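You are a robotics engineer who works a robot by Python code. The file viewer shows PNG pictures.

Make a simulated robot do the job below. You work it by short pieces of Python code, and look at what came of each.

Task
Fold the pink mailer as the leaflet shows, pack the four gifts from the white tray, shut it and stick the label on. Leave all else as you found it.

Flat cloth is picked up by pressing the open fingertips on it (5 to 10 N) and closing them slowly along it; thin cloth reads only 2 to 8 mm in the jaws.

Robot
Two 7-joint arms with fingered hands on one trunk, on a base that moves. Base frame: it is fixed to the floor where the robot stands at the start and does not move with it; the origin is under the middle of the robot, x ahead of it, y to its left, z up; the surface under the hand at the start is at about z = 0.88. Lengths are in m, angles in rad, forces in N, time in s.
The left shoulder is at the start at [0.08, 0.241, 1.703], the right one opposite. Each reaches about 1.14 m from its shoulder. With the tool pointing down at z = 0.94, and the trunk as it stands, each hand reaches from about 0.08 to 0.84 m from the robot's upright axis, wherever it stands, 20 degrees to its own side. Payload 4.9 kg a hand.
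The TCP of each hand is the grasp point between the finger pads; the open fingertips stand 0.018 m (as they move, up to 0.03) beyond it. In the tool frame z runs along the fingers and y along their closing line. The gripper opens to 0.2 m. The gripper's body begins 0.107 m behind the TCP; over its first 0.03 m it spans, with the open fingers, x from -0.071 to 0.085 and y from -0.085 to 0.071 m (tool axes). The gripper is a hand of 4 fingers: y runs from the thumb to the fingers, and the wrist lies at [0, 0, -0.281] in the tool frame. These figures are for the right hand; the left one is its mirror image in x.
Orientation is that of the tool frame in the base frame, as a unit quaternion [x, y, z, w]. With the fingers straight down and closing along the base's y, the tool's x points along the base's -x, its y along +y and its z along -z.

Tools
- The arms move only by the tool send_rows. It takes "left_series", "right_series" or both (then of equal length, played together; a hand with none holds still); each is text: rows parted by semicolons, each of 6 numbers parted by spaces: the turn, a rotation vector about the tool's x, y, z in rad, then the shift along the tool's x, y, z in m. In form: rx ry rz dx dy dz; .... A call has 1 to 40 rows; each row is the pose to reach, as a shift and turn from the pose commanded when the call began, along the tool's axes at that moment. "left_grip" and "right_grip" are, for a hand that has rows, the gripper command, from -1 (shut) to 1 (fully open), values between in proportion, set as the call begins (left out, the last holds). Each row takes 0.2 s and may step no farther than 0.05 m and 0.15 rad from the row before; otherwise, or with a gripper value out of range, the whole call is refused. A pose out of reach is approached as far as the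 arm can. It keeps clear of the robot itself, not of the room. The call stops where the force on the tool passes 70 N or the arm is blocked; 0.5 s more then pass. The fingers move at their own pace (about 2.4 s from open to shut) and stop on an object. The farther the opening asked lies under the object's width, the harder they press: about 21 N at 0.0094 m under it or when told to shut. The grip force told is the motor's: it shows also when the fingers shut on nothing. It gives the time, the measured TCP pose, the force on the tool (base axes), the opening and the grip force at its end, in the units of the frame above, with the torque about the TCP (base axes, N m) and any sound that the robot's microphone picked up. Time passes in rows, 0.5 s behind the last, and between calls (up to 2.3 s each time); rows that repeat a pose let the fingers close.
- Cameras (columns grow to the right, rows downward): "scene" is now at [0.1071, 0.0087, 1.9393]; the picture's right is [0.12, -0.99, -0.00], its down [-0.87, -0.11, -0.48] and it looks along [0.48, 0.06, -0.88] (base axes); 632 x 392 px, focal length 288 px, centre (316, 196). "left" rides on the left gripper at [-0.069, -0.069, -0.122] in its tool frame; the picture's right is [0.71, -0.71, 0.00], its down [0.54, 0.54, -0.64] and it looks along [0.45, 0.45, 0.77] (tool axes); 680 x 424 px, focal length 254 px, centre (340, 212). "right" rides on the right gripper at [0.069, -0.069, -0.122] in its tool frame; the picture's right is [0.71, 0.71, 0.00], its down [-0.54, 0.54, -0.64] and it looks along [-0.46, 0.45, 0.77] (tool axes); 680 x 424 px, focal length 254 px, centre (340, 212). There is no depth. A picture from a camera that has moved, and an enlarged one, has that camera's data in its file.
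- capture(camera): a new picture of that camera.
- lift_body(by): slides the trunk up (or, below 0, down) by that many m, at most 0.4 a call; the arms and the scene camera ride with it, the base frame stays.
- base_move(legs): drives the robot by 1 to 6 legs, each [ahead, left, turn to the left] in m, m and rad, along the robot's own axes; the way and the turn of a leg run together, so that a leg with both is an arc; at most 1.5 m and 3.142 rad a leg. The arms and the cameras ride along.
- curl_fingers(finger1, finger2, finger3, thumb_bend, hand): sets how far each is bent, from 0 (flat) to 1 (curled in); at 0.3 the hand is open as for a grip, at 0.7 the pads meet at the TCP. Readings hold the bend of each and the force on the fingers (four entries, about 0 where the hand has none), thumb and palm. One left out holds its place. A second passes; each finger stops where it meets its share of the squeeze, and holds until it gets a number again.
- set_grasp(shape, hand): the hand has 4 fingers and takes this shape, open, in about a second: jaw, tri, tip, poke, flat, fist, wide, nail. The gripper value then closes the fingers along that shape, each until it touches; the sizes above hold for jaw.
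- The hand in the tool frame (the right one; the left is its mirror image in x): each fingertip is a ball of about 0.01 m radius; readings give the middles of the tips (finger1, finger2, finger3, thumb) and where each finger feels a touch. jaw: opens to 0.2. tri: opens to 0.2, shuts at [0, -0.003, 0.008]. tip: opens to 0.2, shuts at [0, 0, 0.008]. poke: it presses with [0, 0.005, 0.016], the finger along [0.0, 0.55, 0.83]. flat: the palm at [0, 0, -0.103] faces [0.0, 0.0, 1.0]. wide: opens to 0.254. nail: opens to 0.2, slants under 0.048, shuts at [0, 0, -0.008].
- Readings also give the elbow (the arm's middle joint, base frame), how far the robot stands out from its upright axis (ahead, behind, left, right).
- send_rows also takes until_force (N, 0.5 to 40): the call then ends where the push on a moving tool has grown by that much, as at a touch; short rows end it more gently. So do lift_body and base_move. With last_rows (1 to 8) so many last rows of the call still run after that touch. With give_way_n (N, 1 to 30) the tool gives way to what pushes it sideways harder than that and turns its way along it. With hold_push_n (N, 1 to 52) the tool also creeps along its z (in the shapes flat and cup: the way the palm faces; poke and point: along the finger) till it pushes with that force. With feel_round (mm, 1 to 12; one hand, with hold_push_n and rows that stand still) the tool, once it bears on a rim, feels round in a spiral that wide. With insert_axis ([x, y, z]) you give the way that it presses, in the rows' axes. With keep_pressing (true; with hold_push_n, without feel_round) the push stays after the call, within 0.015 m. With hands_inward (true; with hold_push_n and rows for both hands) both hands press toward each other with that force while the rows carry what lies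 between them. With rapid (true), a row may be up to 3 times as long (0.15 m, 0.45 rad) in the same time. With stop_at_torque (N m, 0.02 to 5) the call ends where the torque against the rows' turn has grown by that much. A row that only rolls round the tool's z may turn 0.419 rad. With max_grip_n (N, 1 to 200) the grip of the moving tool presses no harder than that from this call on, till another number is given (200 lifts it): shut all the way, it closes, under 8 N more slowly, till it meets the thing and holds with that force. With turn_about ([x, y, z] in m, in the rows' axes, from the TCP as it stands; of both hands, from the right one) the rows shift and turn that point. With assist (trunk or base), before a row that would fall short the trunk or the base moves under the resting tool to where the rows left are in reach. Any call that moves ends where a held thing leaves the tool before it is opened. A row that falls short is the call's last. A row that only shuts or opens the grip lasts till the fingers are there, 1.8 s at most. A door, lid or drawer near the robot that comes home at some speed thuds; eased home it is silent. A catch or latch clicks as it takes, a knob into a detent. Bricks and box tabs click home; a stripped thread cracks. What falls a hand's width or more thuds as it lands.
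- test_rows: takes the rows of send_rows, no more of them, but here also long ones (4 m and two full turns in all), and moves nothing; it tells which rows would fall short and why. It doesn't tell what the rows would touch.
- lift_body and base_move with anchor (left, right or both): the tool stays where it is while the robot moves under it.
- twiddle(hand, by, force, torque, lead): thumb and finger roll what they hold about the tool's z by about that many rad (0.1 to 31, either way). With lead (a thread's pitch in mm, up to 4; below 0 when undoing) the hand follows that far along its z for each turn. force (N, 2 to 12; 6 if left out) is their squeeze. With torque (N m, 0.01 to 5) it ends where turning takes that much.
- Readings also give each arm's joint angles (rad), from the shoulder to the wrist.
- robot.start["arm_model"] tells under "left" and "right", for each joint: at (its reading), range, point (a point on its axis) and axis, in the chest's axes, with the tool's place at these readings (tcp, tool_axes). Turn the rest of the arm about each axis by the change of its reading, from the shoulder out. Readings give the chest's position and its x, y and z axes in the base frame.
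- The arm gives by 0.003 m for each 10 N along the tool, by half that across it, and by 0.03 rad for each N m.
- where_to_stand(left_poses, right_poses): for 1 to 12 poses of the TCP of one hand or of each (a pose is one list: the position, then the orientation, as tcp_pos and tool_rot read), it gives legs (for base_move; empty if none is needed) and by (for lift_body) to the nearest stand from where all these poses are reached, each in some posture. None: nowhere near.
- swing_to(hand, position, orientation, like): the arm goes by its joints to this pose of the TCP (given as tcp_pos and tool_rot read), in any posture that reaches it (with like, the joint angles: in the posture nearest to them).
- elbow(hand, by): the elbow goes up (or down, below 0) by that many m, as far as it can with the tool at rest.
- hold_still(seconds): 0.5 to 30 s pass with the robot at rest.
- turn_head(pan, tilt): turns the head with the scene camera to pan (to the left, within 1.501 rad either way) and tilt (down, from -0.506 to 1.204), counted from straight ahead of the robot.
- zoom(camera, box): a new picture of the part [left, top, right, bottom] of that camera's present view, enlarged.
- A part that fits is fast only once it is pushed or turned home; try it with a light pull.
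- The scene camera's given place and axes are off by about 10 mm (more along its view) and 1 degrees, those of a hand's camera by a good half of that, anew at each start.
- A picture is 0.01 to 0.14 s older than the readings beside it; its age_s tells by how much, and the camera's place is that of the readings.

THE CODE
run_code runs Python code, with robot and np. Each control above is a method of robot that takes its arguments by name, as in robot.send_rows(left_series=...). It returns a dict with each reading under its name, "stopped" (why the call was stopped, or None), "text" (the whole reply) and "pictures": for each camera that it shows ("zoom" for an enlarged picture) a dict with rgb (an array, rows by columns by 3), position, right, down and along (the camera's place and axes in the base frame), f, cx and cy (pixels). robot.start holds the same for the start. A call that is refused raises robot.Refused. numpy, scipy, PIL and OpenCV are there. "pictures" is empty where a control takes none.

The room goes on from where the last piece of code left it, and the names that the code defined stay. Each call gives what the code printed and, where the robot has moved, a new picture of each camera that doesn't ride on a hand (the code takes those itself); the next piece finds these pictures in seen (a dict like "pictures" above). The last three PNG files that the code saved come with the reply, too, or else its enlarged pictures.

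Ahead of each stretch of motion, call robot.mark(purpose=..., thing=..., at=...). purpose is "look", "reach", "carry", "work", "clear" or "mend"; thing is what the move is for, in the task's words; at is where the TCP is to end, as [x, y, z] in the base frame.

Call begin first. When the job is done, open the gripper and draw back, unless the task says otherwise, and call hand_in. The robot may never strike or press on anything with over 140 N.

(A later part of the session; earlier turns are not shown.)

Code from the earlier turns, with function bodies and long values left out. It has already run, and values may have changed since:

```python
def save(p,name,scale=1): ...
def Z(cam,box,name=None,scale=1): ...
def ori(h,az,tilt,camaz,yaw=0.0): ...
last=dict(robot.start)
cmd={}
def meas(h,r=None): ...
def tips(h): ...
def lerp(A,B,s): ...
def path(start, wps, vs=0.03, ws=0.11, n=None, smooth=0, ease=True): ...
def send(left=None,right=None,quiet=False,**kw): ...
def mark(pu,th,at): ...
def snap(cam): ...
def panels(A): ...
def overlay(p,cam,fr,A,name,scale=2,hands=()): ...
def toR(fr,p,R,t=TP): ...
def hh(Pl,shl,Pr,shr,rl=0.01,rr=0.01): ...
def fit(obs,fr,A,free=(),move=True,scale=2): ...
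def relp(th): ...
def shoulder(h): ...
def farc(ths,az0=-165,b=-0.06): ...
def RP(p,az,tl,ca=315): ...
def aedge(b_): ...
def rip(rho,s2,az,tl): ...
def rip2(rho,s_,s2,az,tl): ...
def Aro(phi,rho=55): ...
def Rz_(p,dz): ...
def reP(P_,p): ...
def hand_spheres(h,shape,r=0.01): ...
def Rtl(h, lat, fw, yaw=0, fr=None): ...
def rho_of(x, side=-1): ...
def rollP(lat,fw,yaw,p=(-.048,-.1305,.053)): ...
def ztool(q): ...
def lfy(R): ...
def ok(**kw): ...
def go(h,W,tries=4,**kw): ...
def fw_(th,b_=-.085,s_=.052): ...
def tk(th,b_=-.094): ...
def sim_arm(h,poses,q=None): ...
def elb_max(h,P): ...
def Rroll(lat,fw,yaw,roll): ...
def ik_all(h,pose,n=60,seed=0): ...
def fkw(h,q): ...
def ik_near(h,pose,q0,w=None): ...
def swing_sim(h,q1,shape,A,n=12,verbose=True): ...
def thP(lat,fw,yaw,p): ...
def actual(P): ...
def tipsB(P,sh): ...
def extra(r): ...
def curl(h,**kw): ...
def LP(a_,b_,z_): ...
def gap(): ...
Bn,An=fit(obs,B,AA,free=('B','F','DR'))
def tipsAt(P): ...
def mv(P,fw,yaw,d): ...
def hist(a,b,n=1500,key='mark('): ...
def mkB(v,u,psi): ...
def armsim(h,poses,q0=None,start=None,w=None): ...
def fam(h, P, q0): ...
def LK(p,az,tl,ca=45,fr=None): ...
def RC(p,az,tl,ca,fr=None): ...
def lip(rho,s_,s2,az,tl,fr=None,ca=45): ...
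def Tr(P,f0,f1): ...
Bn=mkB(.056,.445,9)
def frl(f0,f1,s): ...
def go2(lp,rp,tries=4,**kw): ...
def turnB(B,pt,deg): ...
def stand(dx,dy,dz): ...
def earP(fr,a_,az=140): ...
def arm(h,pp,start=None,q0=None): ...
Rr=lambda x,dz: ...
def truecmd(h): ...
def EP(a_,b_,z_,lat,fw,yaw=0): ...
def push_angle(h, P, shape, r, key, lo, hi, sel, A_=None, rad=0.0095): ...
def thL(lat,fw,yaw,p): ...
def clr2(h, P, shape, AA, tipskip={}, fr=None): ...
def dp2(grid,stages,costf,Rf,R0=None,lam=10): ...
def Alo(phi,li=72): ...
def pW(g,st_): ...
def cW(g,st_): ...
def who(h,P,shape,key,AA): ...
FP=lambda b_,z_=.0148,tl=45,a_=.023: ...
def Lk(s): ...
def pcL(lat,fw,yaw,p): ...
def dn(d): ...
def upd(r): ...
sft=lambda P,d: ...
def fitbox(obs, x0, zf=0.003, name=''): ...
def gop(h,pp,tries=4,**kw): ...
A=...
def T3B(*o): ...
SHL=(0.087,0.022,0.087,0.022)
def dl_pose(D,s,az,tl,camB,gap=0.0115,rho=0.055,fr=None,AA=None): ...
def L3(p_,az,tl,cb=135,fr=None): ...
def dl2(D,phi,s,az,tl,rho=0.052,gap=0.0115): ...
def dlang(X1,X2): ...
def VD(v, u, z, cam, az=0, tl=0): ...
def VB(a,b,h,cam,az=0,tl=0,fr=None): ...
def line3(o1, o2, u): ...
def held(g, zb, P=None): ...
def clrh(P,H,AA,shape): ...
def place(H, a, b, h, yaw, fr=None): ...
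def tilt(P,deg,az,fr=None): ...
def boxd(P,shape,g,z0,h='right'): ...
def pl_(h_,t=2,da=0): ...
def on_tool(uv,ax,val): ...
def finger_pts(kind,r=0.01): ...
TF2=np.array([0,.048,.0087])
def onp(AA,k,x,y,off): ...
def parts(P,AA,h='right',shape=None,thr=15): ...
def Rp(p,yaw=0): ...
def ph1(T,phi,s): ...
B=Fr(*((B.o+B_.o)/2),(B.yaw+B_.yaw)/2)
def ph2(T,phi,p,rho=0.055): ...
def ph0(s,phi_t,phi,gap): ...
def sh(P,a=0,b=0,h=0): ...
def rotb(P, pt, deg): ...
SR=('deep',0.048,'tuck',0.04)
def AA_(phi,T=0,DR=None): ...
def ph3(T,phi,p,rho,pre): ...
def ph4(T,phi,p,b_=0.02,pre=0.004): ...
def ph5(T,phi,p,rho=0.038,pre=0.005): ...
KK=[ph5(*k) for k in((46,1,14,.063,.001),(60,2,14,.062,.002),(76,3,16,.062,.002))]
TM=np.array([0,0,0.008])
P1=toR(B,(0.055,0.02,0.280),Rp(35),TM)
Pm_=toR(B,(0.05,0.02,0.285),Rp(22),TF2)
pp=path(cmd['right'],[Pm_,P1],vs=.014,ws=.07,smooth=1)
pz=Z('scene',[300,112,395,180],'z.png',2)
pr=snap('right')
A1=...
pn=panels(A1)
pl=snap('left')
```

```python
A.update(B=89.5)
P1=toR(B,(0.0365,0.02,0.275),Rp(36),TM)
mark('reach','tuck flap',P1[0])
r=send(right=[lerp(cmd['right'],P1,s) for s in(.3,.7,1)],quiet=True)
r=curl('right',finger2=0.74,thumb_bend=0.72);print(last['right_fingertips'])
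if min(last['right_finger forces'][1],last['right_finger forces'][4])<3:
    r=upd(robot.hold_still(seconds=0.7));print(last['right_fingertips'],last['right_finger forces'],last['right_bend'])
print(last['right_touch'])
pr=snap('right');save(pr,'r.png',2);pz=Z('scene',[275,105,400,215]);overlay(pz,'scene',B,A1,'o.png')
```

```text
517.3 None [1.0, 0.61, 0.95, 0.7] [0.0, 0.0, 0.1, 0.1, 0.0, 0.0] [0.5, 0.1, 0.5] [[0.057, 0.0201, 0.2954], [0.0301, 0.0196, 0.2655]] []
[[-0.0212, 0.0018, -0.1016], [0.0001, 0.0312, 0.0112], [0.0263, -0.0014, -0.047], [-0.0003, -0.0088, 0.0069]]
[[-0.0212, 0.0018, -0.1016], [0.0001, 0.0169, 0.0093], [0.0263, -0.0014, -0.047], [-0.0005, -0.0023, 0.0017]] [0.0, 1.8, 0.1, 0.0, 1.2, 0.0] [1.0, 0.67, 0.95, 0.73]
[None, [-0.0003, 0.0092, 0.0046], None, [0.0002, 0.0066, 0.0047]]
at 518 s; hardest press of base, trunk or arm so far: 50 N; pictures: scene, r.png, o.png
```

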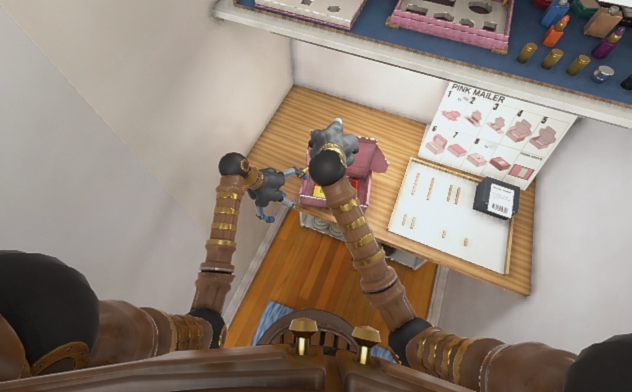

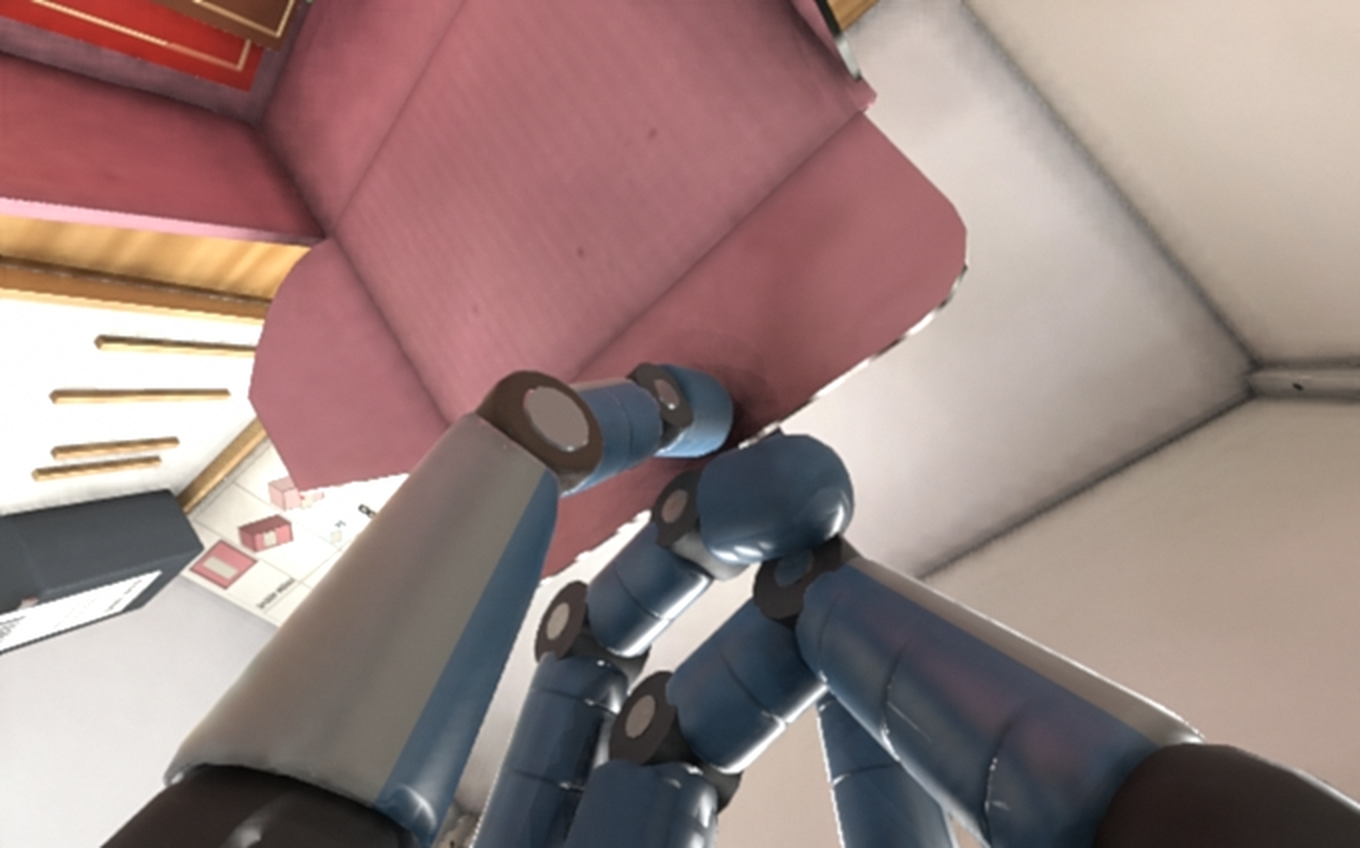

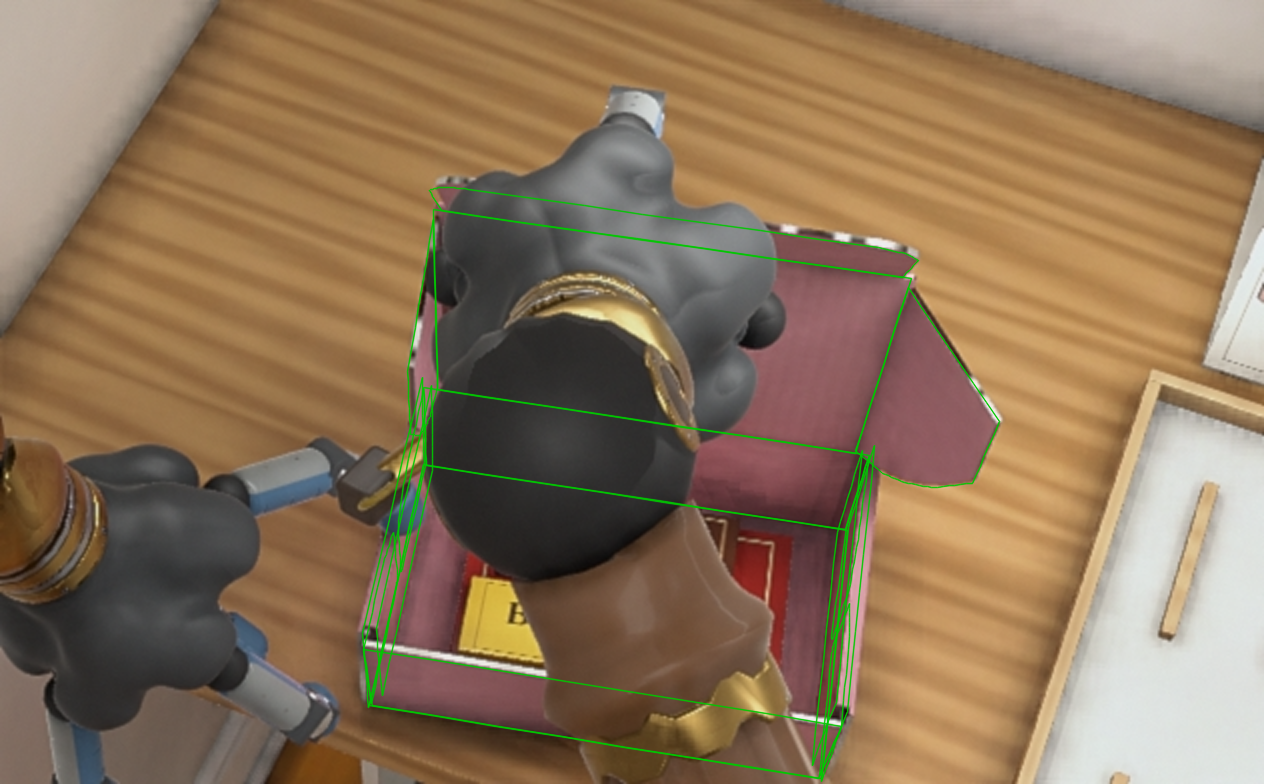

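```python
TC=np.array([0,0.008,0.0047]);Pm=meas('right');pc=B.l(Pm[0]+Pm[1]@TC);print(pc,np.hypot(pc[0]-0.0705,pc[2]-0.2256))
def ph6(T,phi,p,rho=0.062):
    AA=AA_(phi,T);return toR(B,onp(AA,'T',rho,0.02,0),Rp(p),TC),AA
SP=('deep',0.017,'tuck',0.01)
KK=[ph6(*k) for k in((45,1,30),(60,3,24),(76,4,18),(92,4,13),(108,4,9))]
for P,AA in KK:print(AA['T'],B.l(P[0]).round(3),parts(P,AA,shape=SP,thr=10),hh(meas('left'),SHL,P,SP))
mark('work','tuck flap',KK[-1][0][0])
r=gop('right',path(cmd['right'],[k[0] for k in KK[:3]],vs=.009,ws=.06,smooth=1));print(last['right_touch'],last['right_fingertips'])
pz=Z('scene',[300,112,395,180]);overlay(pz,'scene',B,KK[2][1],'z.png');pr=snap('right');overlay(pr,'right',B,KK[2][1],'r.png')
```

```text
[0.03805383 0.01995235 0.28062644] 0.06388006636083284
45 [0.029 0.02  0.266] {'T:f218': np.float64(-1.3), 'T:th18': np.float64(5.3)} 75
60 [0.025 0.02  0.254] {'T:f218': np.float64(-1.5), 'T:th18': np.float64(6.2)} 64
76 [0.022 0.02  0.238] {'T:f218': np.float64(-2.0), 'T:th18': np.float64(7.0)} 53
92 [0.019 0.02  0.221] {'T:f218': np.float64(-2.9), 'T:th18': np.float64(7.4)} 50
108 [0.022 0.02  0.203] {'T:f218': np.float64(-4.2), 'T:th18': np.float64(7.1)} 41
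t 519.9 stopped: None
  | right joints allow a turn about the tool's z of: [1.92, -3.84]
  | hardest press of base, trunk or arm so far: 50 N
  | stops so far: 3
  left tcp [0.5133, 0.0968, 0.9318] F [-3.5, 3.6, 16.2] M [-0.98, -1.34, 0.05] w 0.0751 ff [0.0, 0.0, 15.9, 0.0, 0.0, 0.0] q [-0.328, -0.044, 0.396, 1.777, 0.454, -1.573, -2.26] elb [0.0514, 0.1844, 1.1554] dcmd [-0.1  0.1 -2.9]
  right tcp [0.6208, -0.0542, 1.1208] F [0.0, -1.4, 5.0] M [0.0, -0.04, 0.02] w 0.0841 ff [0.0, 6.4, 0.0, 0.1, 2.3, 0.0] q [-0.435, -0.082, -0.232, 1.876, -0.955, -0.878, 0.967] elb [0.0296, -0.2965, 1.1548] dcmd [ 1.3  0.1 -0.1]
[None, [-0.0006, 0.0113, 0.007], None, [-0.0015, 0.0112, -0.0013]] [[-0.0212, 0.0018, -0.1016], [-0.0005, 0.0184, 0.009], [0.0263, -0.0014, -0.047], [0.0, 0.0036, -0.0058]]
at 520 s; hardest press of base, trunk or arm so far: 50 N; pictures: scene, z.png, r.png
```

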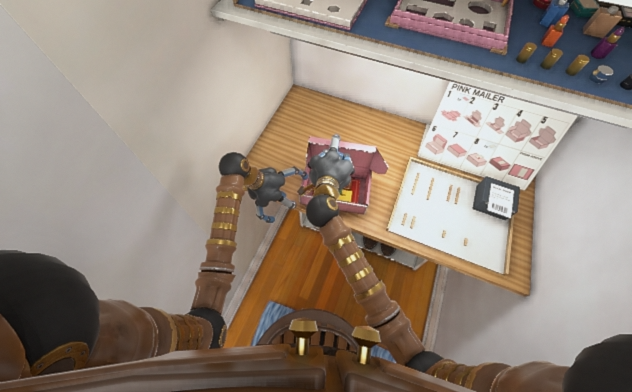

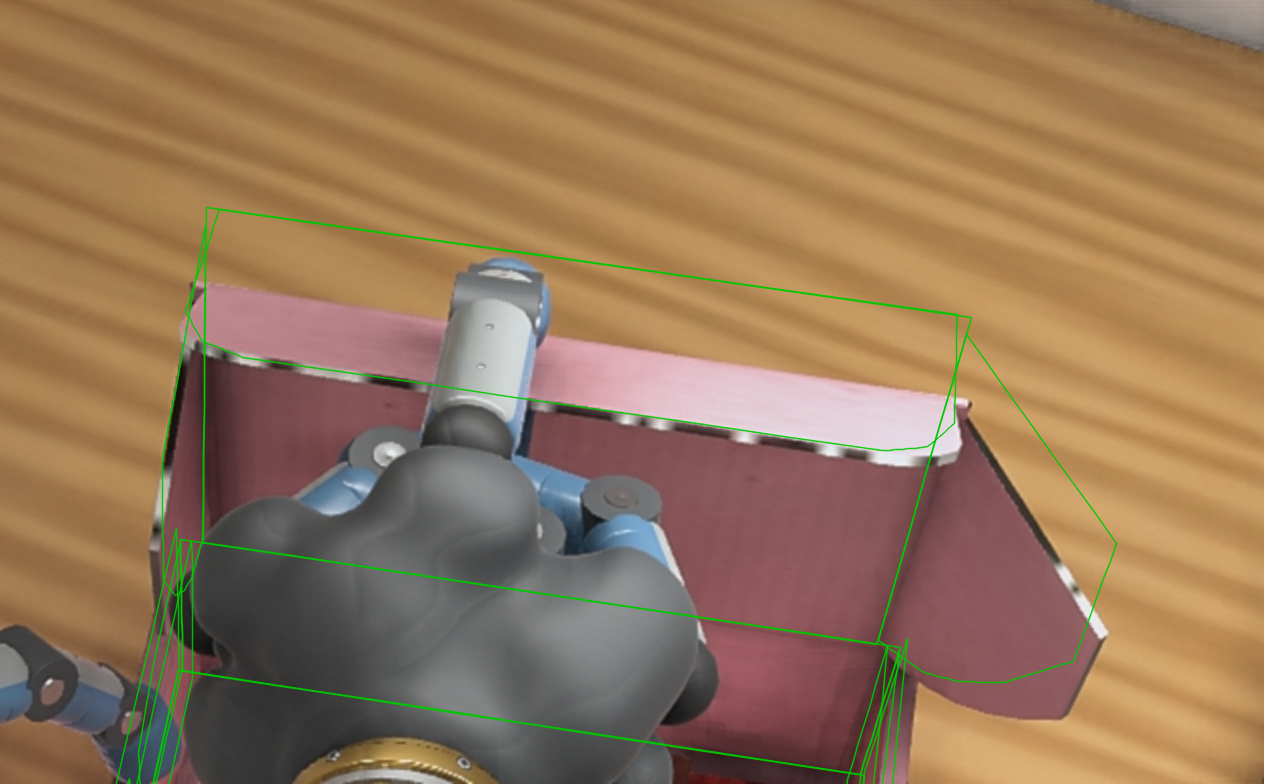

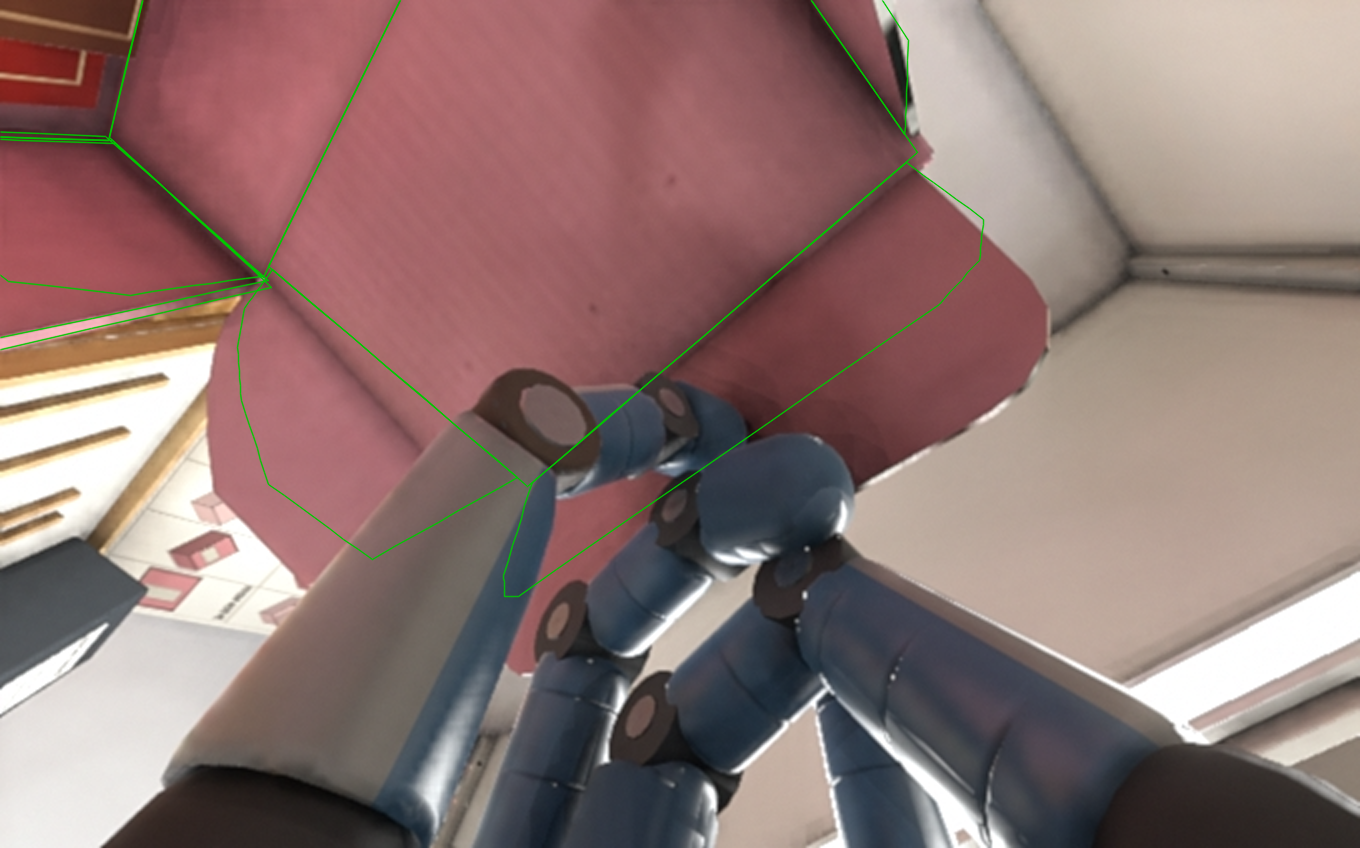

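```python
print(last['left_fingertips'],B.l(tips('left')).round(4))
mark('mend','tuck flap',B.w(0.03,0.02,0.28))
r=curl('right',finger2=0.555,thumb_bend=0.575);print(last['right_fingertips'])
cmd['left']=truecmd('left');cmd['right']=truecmd('right')
PR=toR(B,(0.028,0.02,0.312),Rp(20),TF2)
rp=path(cmd['right'],[toR(B,(0.036,0.02,0.302),Rp(19),TF2),PR],vs=.01,ws=.06)
TF3n=np.array(last['left_fingertips'][2])
LU=toR(B,(-0.02,0.121,0.099),ori('left',112,13,100,B.yaw),TF3n)
lp=path(cmd['left'],[sh(cmd['left'],0,0,0.014),LU],vs=.008,ws=.05)
print([parts(P,A,'left',(0.087,0.022,0.1,0.022),6) for P in lp]);arm('left',lp)
r=go2(lp,rp);print(last['left_fingertips'],B.l(tips('left')).round(4),last['right_fingertips'],B.l(tips('right')).round(4))
pz=Z('scene',[300,112,395,180],'z.png',2);pr=snap('right');save(pr,'r.png',2)
```

```text
[[-0.0873, 0.0002, 0.0072], [-0.0002, 0.0251, 0.0082], [0.1013, 0.0004, 0.0039], [-0.0003, -0.0235, 0.0073]] [[-0.1575  0.2063  0.0088]
 [-0.1045  0.1438  0.0474]
 [-0.0116  0.1146  0.0855]
 [-0.0756  0.1817  0.0375]]
521.2 None [1.0, 0.59, 0.95, 0.35] [0.0, 0.3, 0.0, 0.1, 0.0, 0.0] [-0.2, 0.0, 0.6] [[0.0424, 0.0198, 0.2675], [0.0164, 0.02, 0.2066]] []
[[-0.0212, 0.0018, -0.1016], [0.0002, 0.0366, 0.0087], [0.0263, -0.0014, -0.047], [0.0003, -0.0293, 0.0027]]
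[{'LO:f317': np.float64(-8.5), 'LI:f318': np.float64(-10.5), 'desk': 23}, {'LO:f318': np.float64(-5.2), 'LI:f318': np.float64(-8.9), 'desk': 31}, {'LO:f318': np.float64(-3.1), 'LI:f318': np.float64(-4.7), 'desk': 37}, {'LO:f318': np.float64(-2.2), 'LI:f318': np.float64(-2.6)}, {'LO:f318': np.float64(-1.0), 'LI:f318': np.float64(-0.5)}, {'LO:f318': np.float64(0.5), 'LI:f318': np.float64(1.8)}, {'LO:f318': np.float64(2.3), 'LI:f318': np.float64(4.1)}, {'LO:f318': np.float64(3.1), 'LI:f318': np.float64(5.1)}]
left err 0.0000 j6 -1.79 -1.67 j7 -2.21 -2.16 j5 0.21 0.35 j4min 1.82 elb x> 0.11 |y|> 0.24 u [0.28 0.29] wrist x> 0.52 wrist u [0.16 0.18]
t 523.4 stopped: None
  | left joints allow a turn about the tool's z of: [0.873, -5.061]
  | right joints allow a turn about the tool's z of: [2.094, -3.84]
  | hardest press of base, trunk or arm so far: 50 N
  | stops so far: 3
  left tcp [0.5044, 0.1062, 0.9689] F [1.0, -2.0, 0.6] M [-0.08, -0.12, -0.13] w 0.0751 ff [0.0, 0.1, 2.1, 0.0, 0.0, 0.0] q [-0.37, 0.04, 0.342, 1.843, 0.176, -1.834, -2.149] elb [0.0847, 0.1679, 1.1586] dcmd [ 2.  -2.9  2.8]
  right tcp [0.6018, -0.0527, 1.1522] F [-0.1, -1.0, 0.5] M [0.0, 0.02, -0.03] w 0.0951 ff [0.0, 0.1, 0.0, 0.1, 0.0, 0.1] q [-0.447, -0.094, -0.25, 1.991, -0.88, -0.988, 0.864] elb [0.0247, -0.3017, 1.1533] dcmd [ 0.6  0.8 -0.2]
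[[-0.0873, 0.0002, 0.0072], [-0.0002, 0.0251, 0.0082], [0.0883, -0.0086, 0.0102], [-0.0003, -0.0235, 0.0073]] [[-0.1713  0.2228  0.0673]
 [-0.1144  0.1537  0.0814]
 [-0.0226  0.1311  0.0875]
 [-0.0866  0.1933  0.0763]] [[-0.0212, 0.0018, -0.1016], [-0.0001, 0.0472, 0.008], [0.0263, -0.0014, -0.047], [0.0004, -0.0323, 0.0002]] [[-9.090e-02 -3.000e-04  3.061e-01]
 [ 2.760e-02  2.070e-02  3.113e-01]
 [-4.060e-02  4.720e-02  2.845e-01]
 [-6.900e-03  2.130e-02  2.393e-01]]
at 523 s; hardest press of base, trunk or arm so far: 50 N; pictures: scene, z.png, r.png
```

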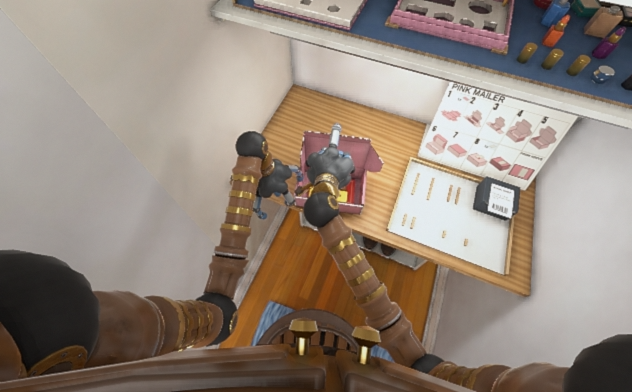

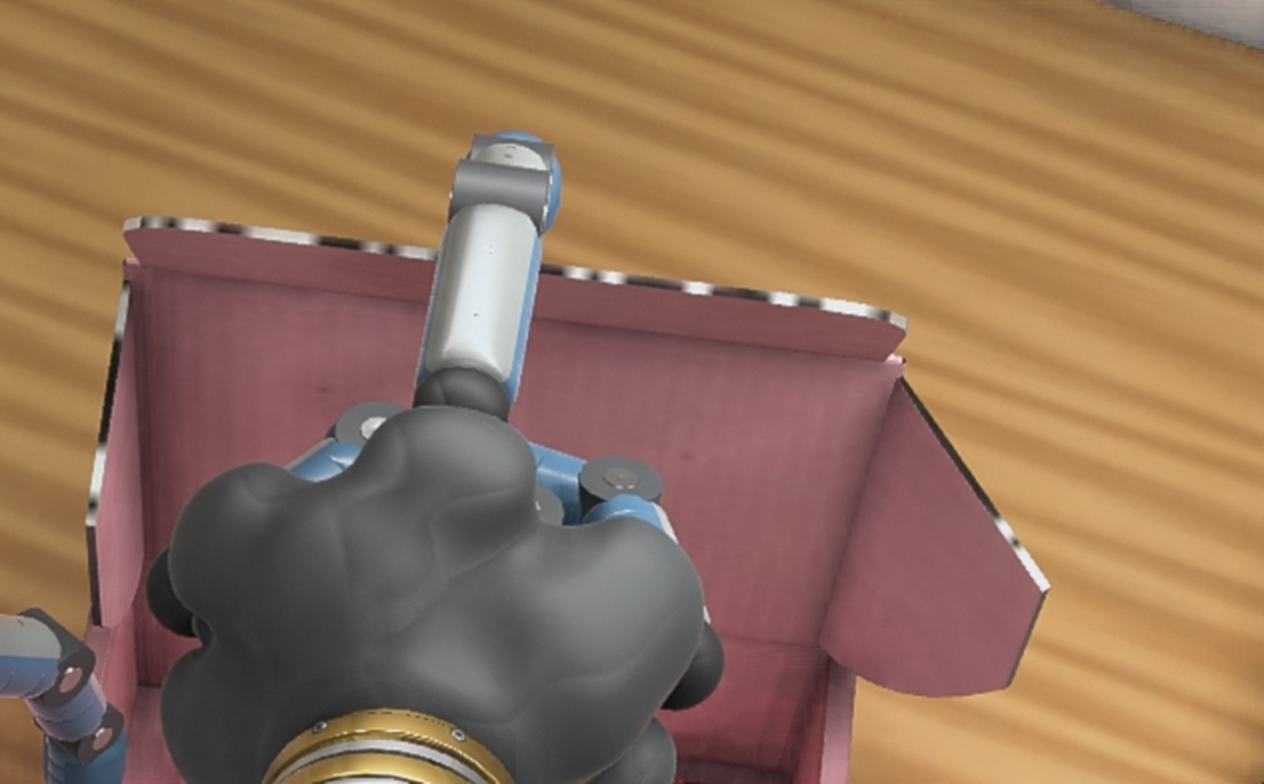

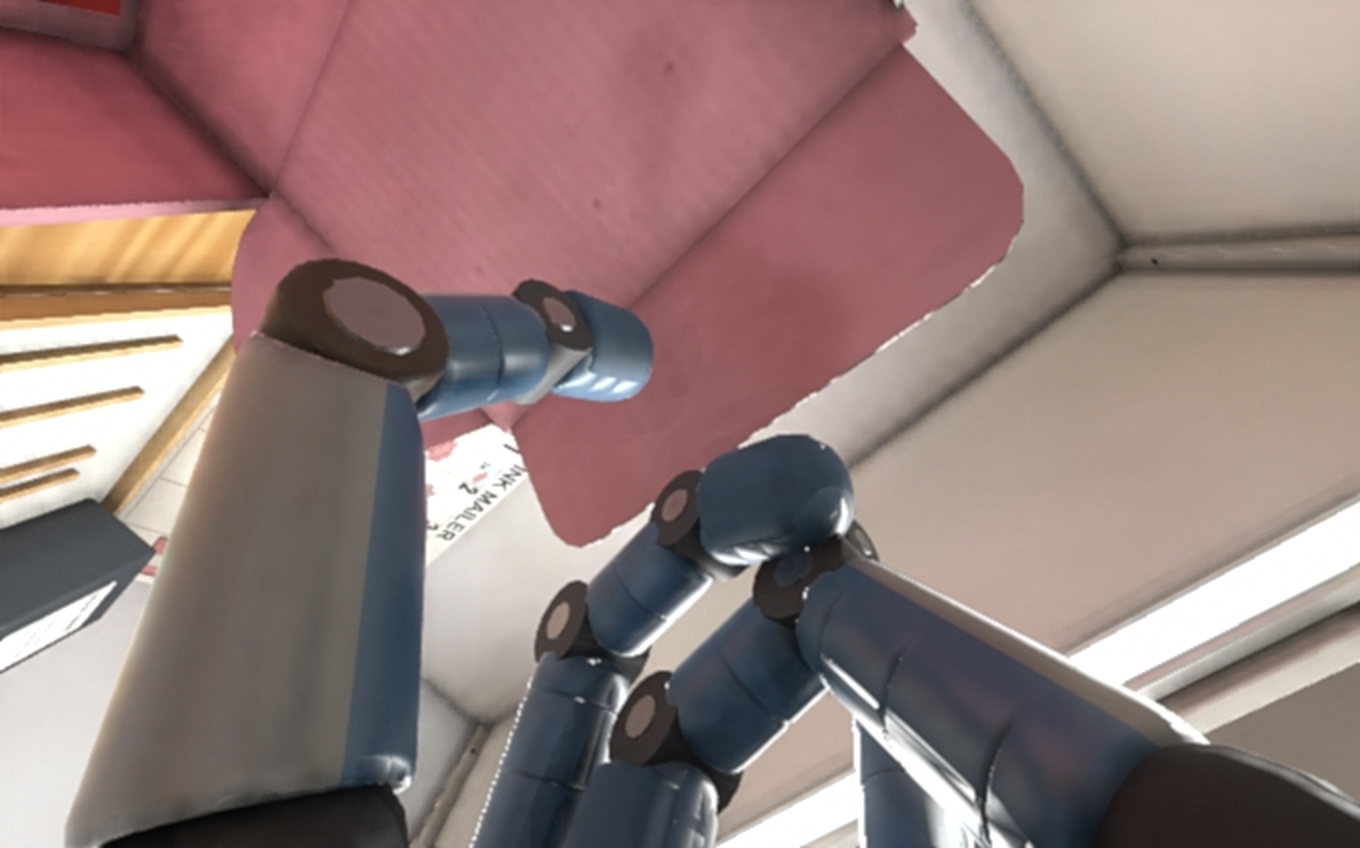

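```python
pz2=Z('scene',[275,140,385,222],'z2.png',2);pl=snap('left');save(pl,'l.png',2);print(last['left_touch'])
```

```text
[None, None, [0.0911, -0.0127, 0.0189], None]
at 523 s; hardest press of base, trunk or arm so far: 50 N; pictures: z2.png, l.png
```

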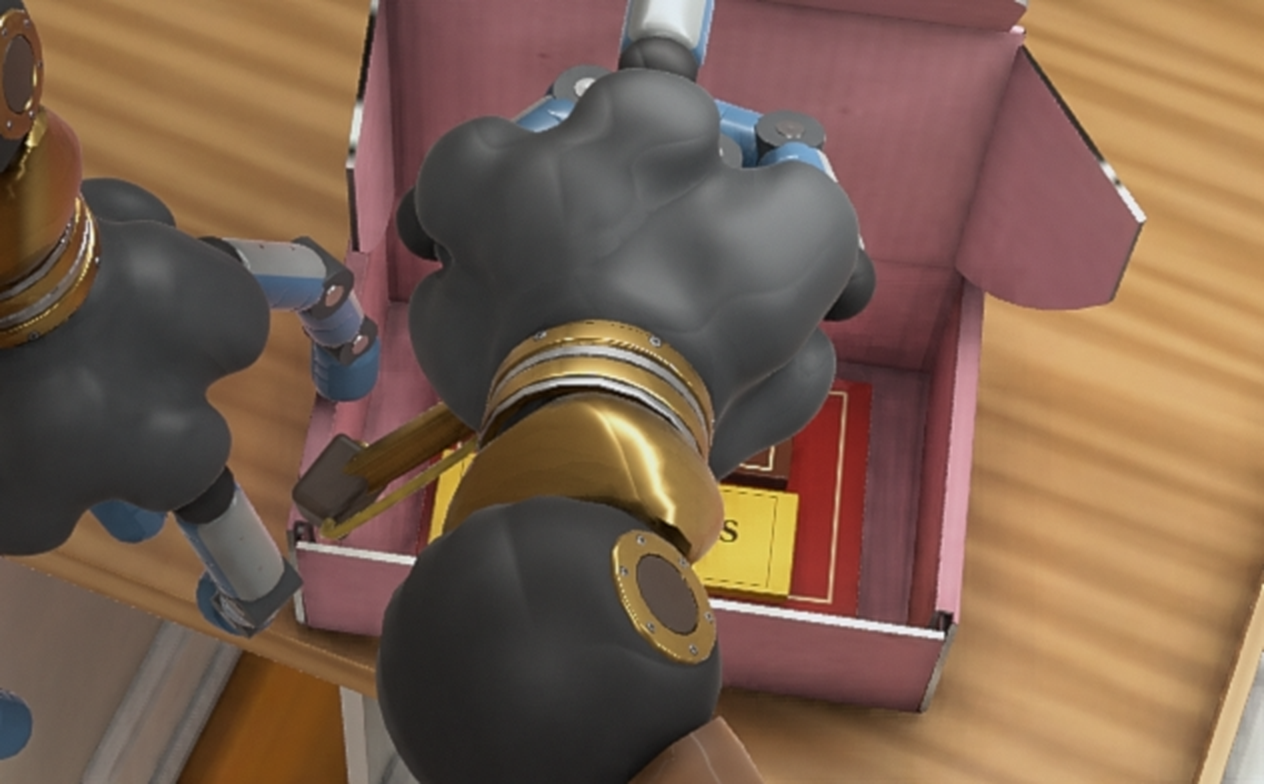

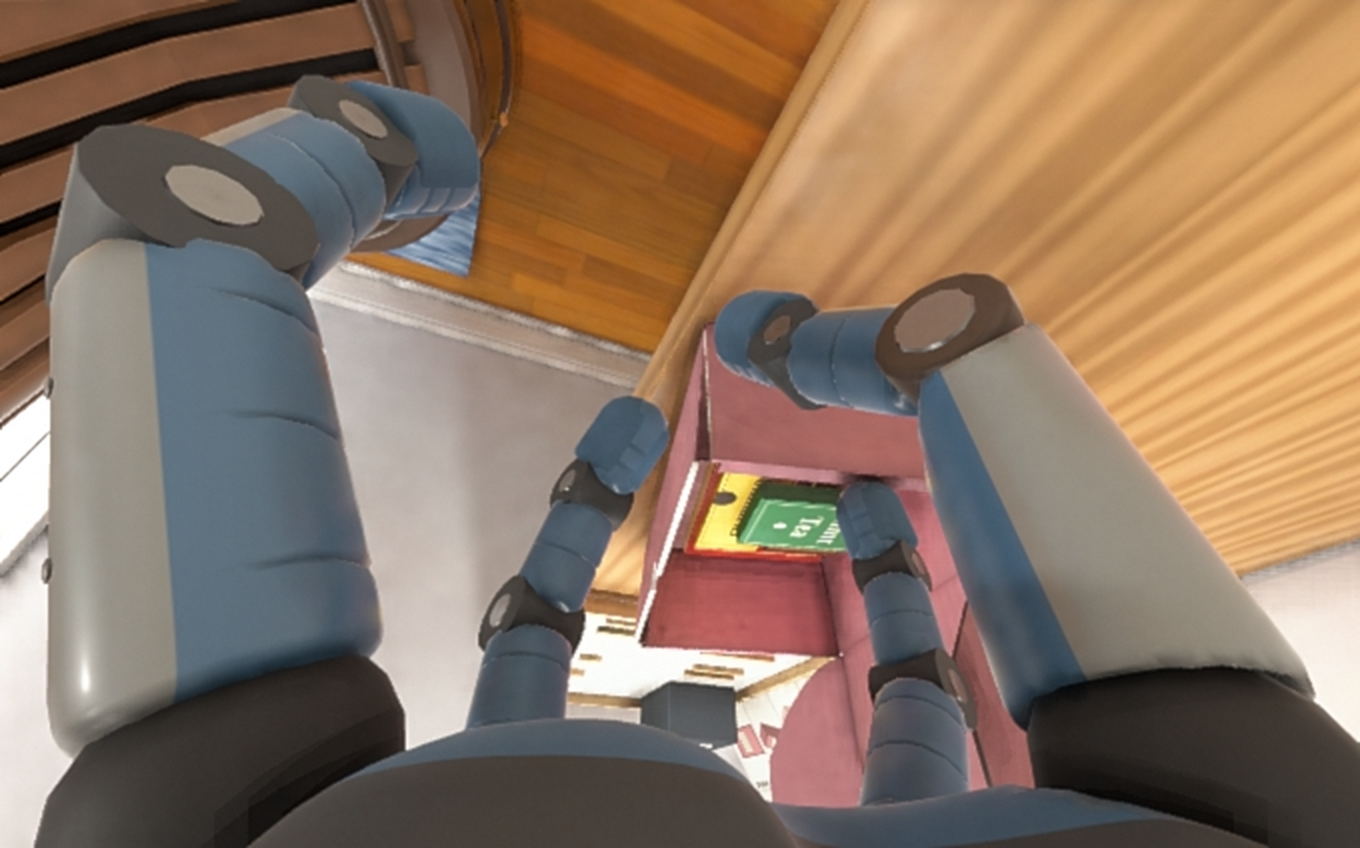

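```python
obs=[(pz,'scene',{'lid2':(125,260),'lid1':(905,358),'DL5':(91,521),'DR5':(1046,587),'DR4':(1009,686),'T4':(145,221),'T3':(868,306)}),
(pz2,'scene',{'F2':(297,546),'F1':(944,634),'base0':(920,710),'base3':(300,623),'lid1':(1023,30),'DR5':(1143,220)}),
(pr,'right',{'lid2':(916,30),'lid1':(506,432),'T3':(590,545),'T4':(1002,262)})]
A['T']=29
Bn,An=fit(obs,B,A,free=('lid','T','DR','DL','F'))
overlay(pz2,'scene',Bn,An,'o1.png');overlay(pr,'right',Bn,An,'o2.png');overlay(pl,'left',Bn,An,'o3.png')
```

```text
Traceback (most recent call last):
  File "code298", line 5, in <module>
    Bn,An=fit(obs,B,A,free=('lid','T','DR','DL','F'))
          ~~~^^^^^^^^^^^^^^^^^^^^^^^^^^^^^^^^^^^^^^^^
  File "code45", line 20, in fit
    s=least_squares(res,x0,x_scale=np.r_[.001,.001,.01,np.ones(len(free))]);f,A2=mk(s.x)
  File "code45", line 17, in res
    for k,uv in dd.items():r+=list(proj(q,f.w(feat(A2,k)))-np.array(uv)/scale)
                                              ~~~~^^^^^^
  File "code45", line 4, in feat
    if isinstance(k,str):return np.r_[SL[k],0]
                                      ~~^^^
KeyError: 'lid2'
at 523 s; hardest press of base, trunk or arm so far: 50 N; pictures: none, as the robot has not moved
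```

```python
def K(d):return {(k[:-1],int(k[-1])):v for k,v in d.items()}
obs=[(p_,c_,K(d_)) for p_,c_,d_ in obs]
Bn,An=fit(obs,B,A,free=('lid','T','DR','DL','F'))
overlay(pz2,'scene',Bn,An,'o1.png');overlay(pr,'right',Bn,An,'o2.png');overlay(pl,'left',Bn,An,'o3.png')
```

```text
fit [ 0.1082 -0.3737  0.0015] yaw 13.5 {'lid': 2.3, 'T': 29.1, 'DR': 44.3, 'DL': 91.4, 'F': 86.0} rms 3.48
at 523 s; hardest press of base, trunk or arm so far: 50 N; pictures: o1.png, o2.png, o3.png
```

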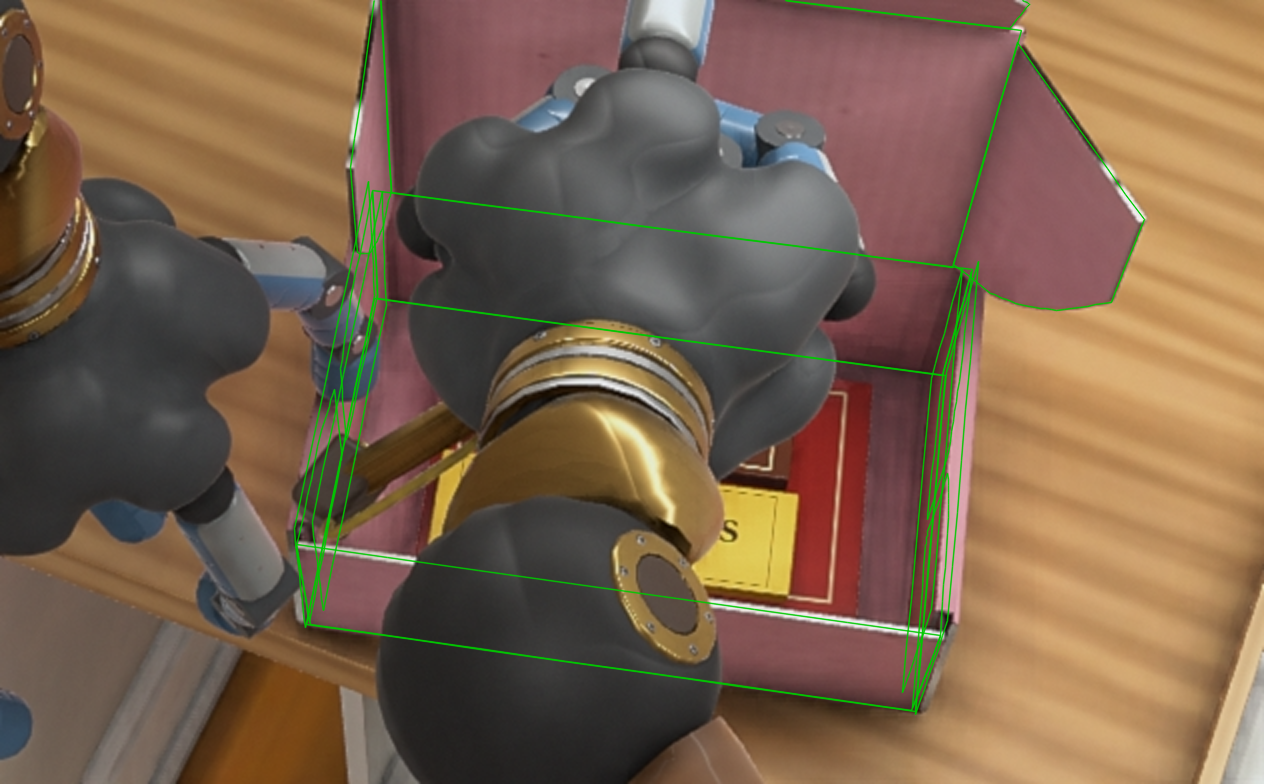

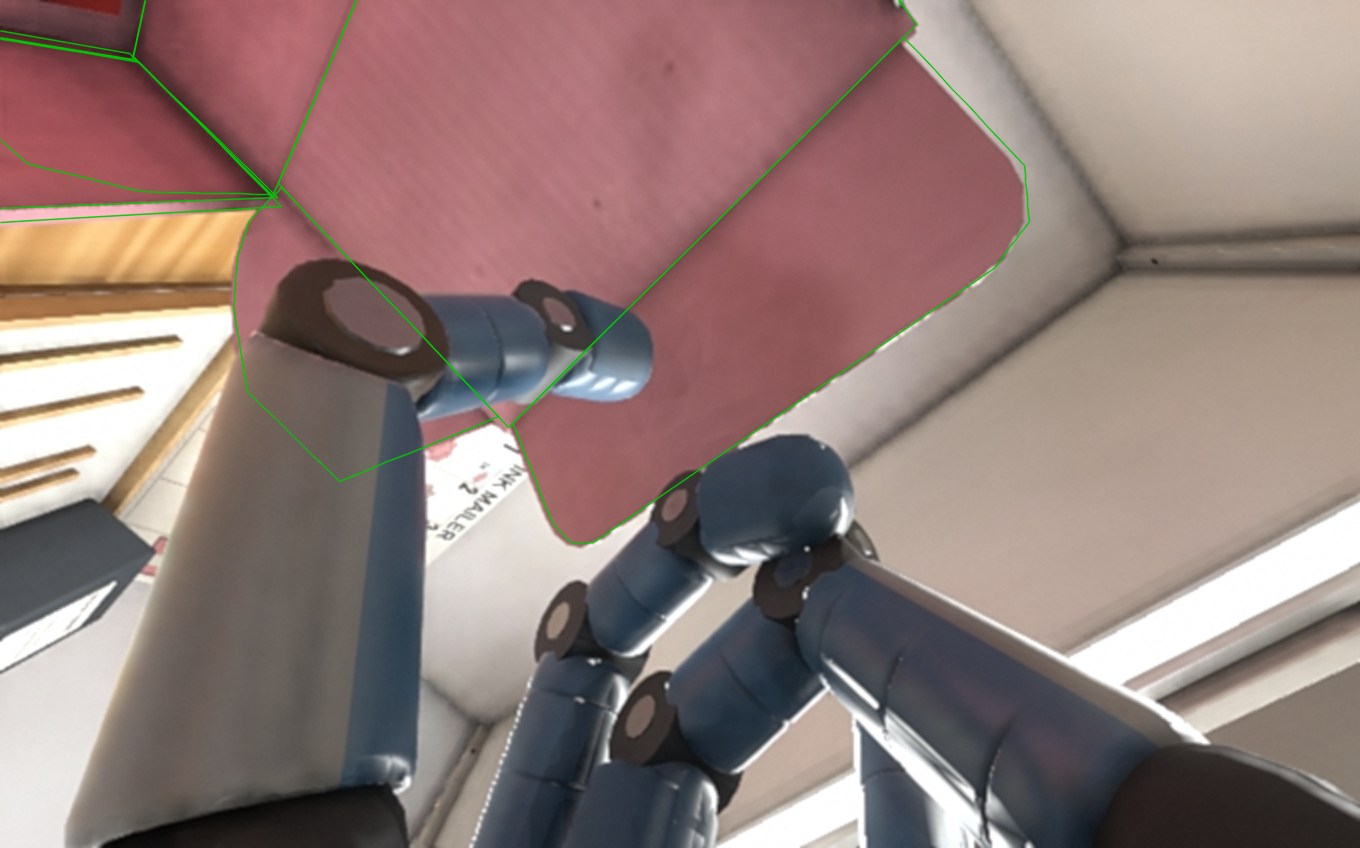

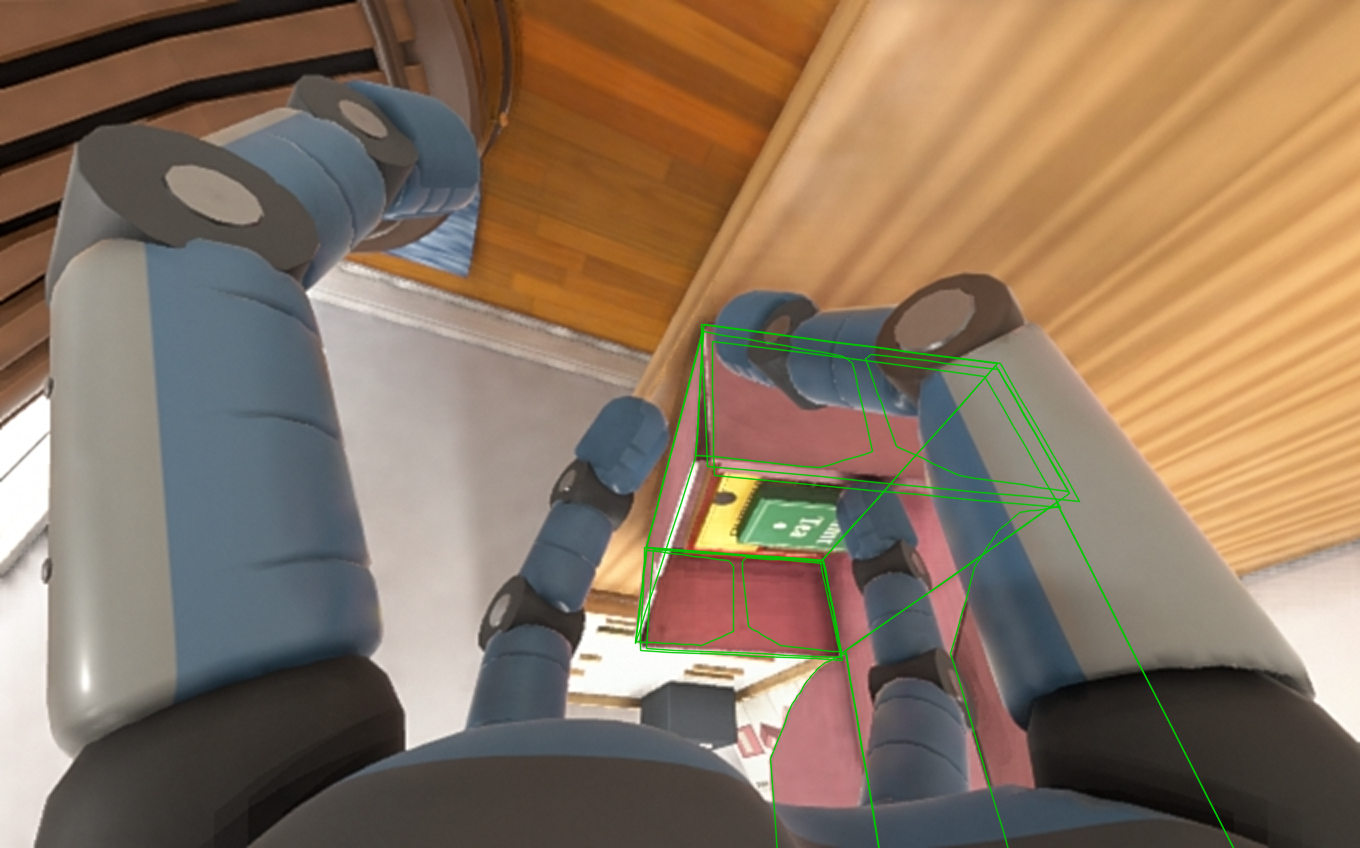

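```python
B=Bn;A.update(lid=2.3,T=29.1,DR=44.3,DL=91,F=85.5)
ea=B.w(1,0,0)-B.w(0,0,0);eb=B.w(0,1,0)-B.w(0,0,0)
np.set_printoptions(precision=4,suppress=True,linewidth=150)
for r_ in(0.048,0.07,0.09,0.11):print(r_,finger_pts('jaw',r_)[[0,3,6,7,10,12,13,15,18]].tolist().__repr__()[:0]);print(finger_pts('jaw',r_).T)
print(B.l(tips('right')),B.l(tips('left')))
print('edge',onp(A,'T',.073,0,0),'crease',onp(A,'T',0,0,0),'hinge',onp(A,'lid',0,0,0))
print(B.l(meas('right')[0]),[ (B.l(meas('right')[0]+meas('right')[1][:,i])-B.l(meas('right')[0])) for i in range(3)])
```

```text
0.048 
[[ 0.055   0.058   0.0609  0.0639  0.0669  0.0698  0.0728  0.0758  0.0788  0.0788  0.0752  0.0716  0.068   0.0644  0.0644  0.0603  0.0562  0.0521
   0.048 ]
 [-0.135  -0.1249 -0.1148 -0.1046 -0.0945 -0.0844 -0.0743 -0.0642 -0.054  -0.054  -0.0449 -0.0358 -0.0266 -0.0175 -0.0175 -0.011  -0.0045  0.002
   0.0085]
 [ 0.0135  0.0135  0.0135  0.0135  0.0135  0.0135  0.0135  0.0135  0.0135  0.012   0.012   0.012   0.012   0.012   0.0115  0.011   0.0105  0.01
   0.0095]]
0.07 
[[ 0.055   0.059   0.0631  0.0672  0.0712  0.0753  0.0793  0.0834  0.0874  0.0874  0.0858  0.0841  0.0824  0.0808  0.0808  0.0781  0.0754  0.0727
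   0.07  ]
 [-0.135  -0.1251 -0.1152 -0.1053 -0.0954 -0.0855 -0.0756 -0.0657 -0.0558 -0.0558 -0.0462 -0.0367 -0.0271 -0.0175 -0.0175 -0.011  -0.0045  0.002
   0.0085]
 [ 0.0135  0.0135  0.0135  0.0135  0.0135  0.0135  0.0135  0.0135  0.0135  0.012   0.012   0.012   0.012   0.012   0.0115  0.011   0.0105  0.01
   0.0095]]
0.09 
[[ 0.055   0.0596  0.0641  0.0687  0.0733  0.0779  0.0824  0.087   0.0916  0.0916  0.0923  0.093   0.0937  0.0944  0.0944  0.0933  0.0922  0.0911
   0.09  ]
 [-0.135  -0.1253 -0.1156 -0.1059 -0.0962 -0.0865 -0.0768 -0.0671 -0.0574 -0.0574 -0.0474 -0.0374 -0.0275 -0.0175 -0.0175 -0.011  -0.0045  0.002
   0.0085]
 [ 0.0135  0.0135  0.0135  0.0135  0.0135  0.0135  0.0135  0.0135  0.0135  0.012   0.012   0.012   0.012   0.012   0.0115  0.011   0.0105  0.01
   0.0095]]
0.11 
[[ 0.055   0.0599  0.0648  0.0696  0.0745  0.0794  0.0842  0.0891  0.094   0.094   0.0975  0.101   0.1045  0.108   0.108   0.1085  0.109   0.1095
   0.11  ]
 [-0.135  -0.1255 -0.116  -0.1065 -0.097  -0.0875 -0.078  -0.0685 -0.059  -0.059  -0.0486 -0.0382 -0.0279 -0.0175 -0.0175 -0.011  -0.0045  0.002
   0.0085]
 [ 0.0135  0.0135  0.0135  0.0135  0.0135  0.0135  0.0135  0.0135  0.0135  0.012   0.012   0.012   0.012   0.012   0.0115  0.011   0.0105  0.01
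   0.0095]]
[[-0.086  -0.0156  0.3061]
 [ 0.033   0.0028  0.3113]
 [-0.0347  0.0307  0.2845]
 [-0.0015  0.0041  0.2393]] [[-0.1615  0.2092  0.0673]
 [-0.1061  0.1389  0.0814]
 [-0.0148  0.1143  0.0875]
 [-0.0774  0.1778  0.0763]]
edge [0.035  0.     0.2883] crease [0.0725 0.     0.2257] hinge [0.0772 0.     0.0757]
[0.0094 0.0035 0.2697] [array([0.0227, 0.9997, 0.0014]), array([ 0.3418, -0.0091,  0.9397]), array([ 0.9395, -0.0209, -0.3419])]
at 523 s; hardest press of base, trunk or arm so far: 50 N; pictures: none, as the robot has not moved
```

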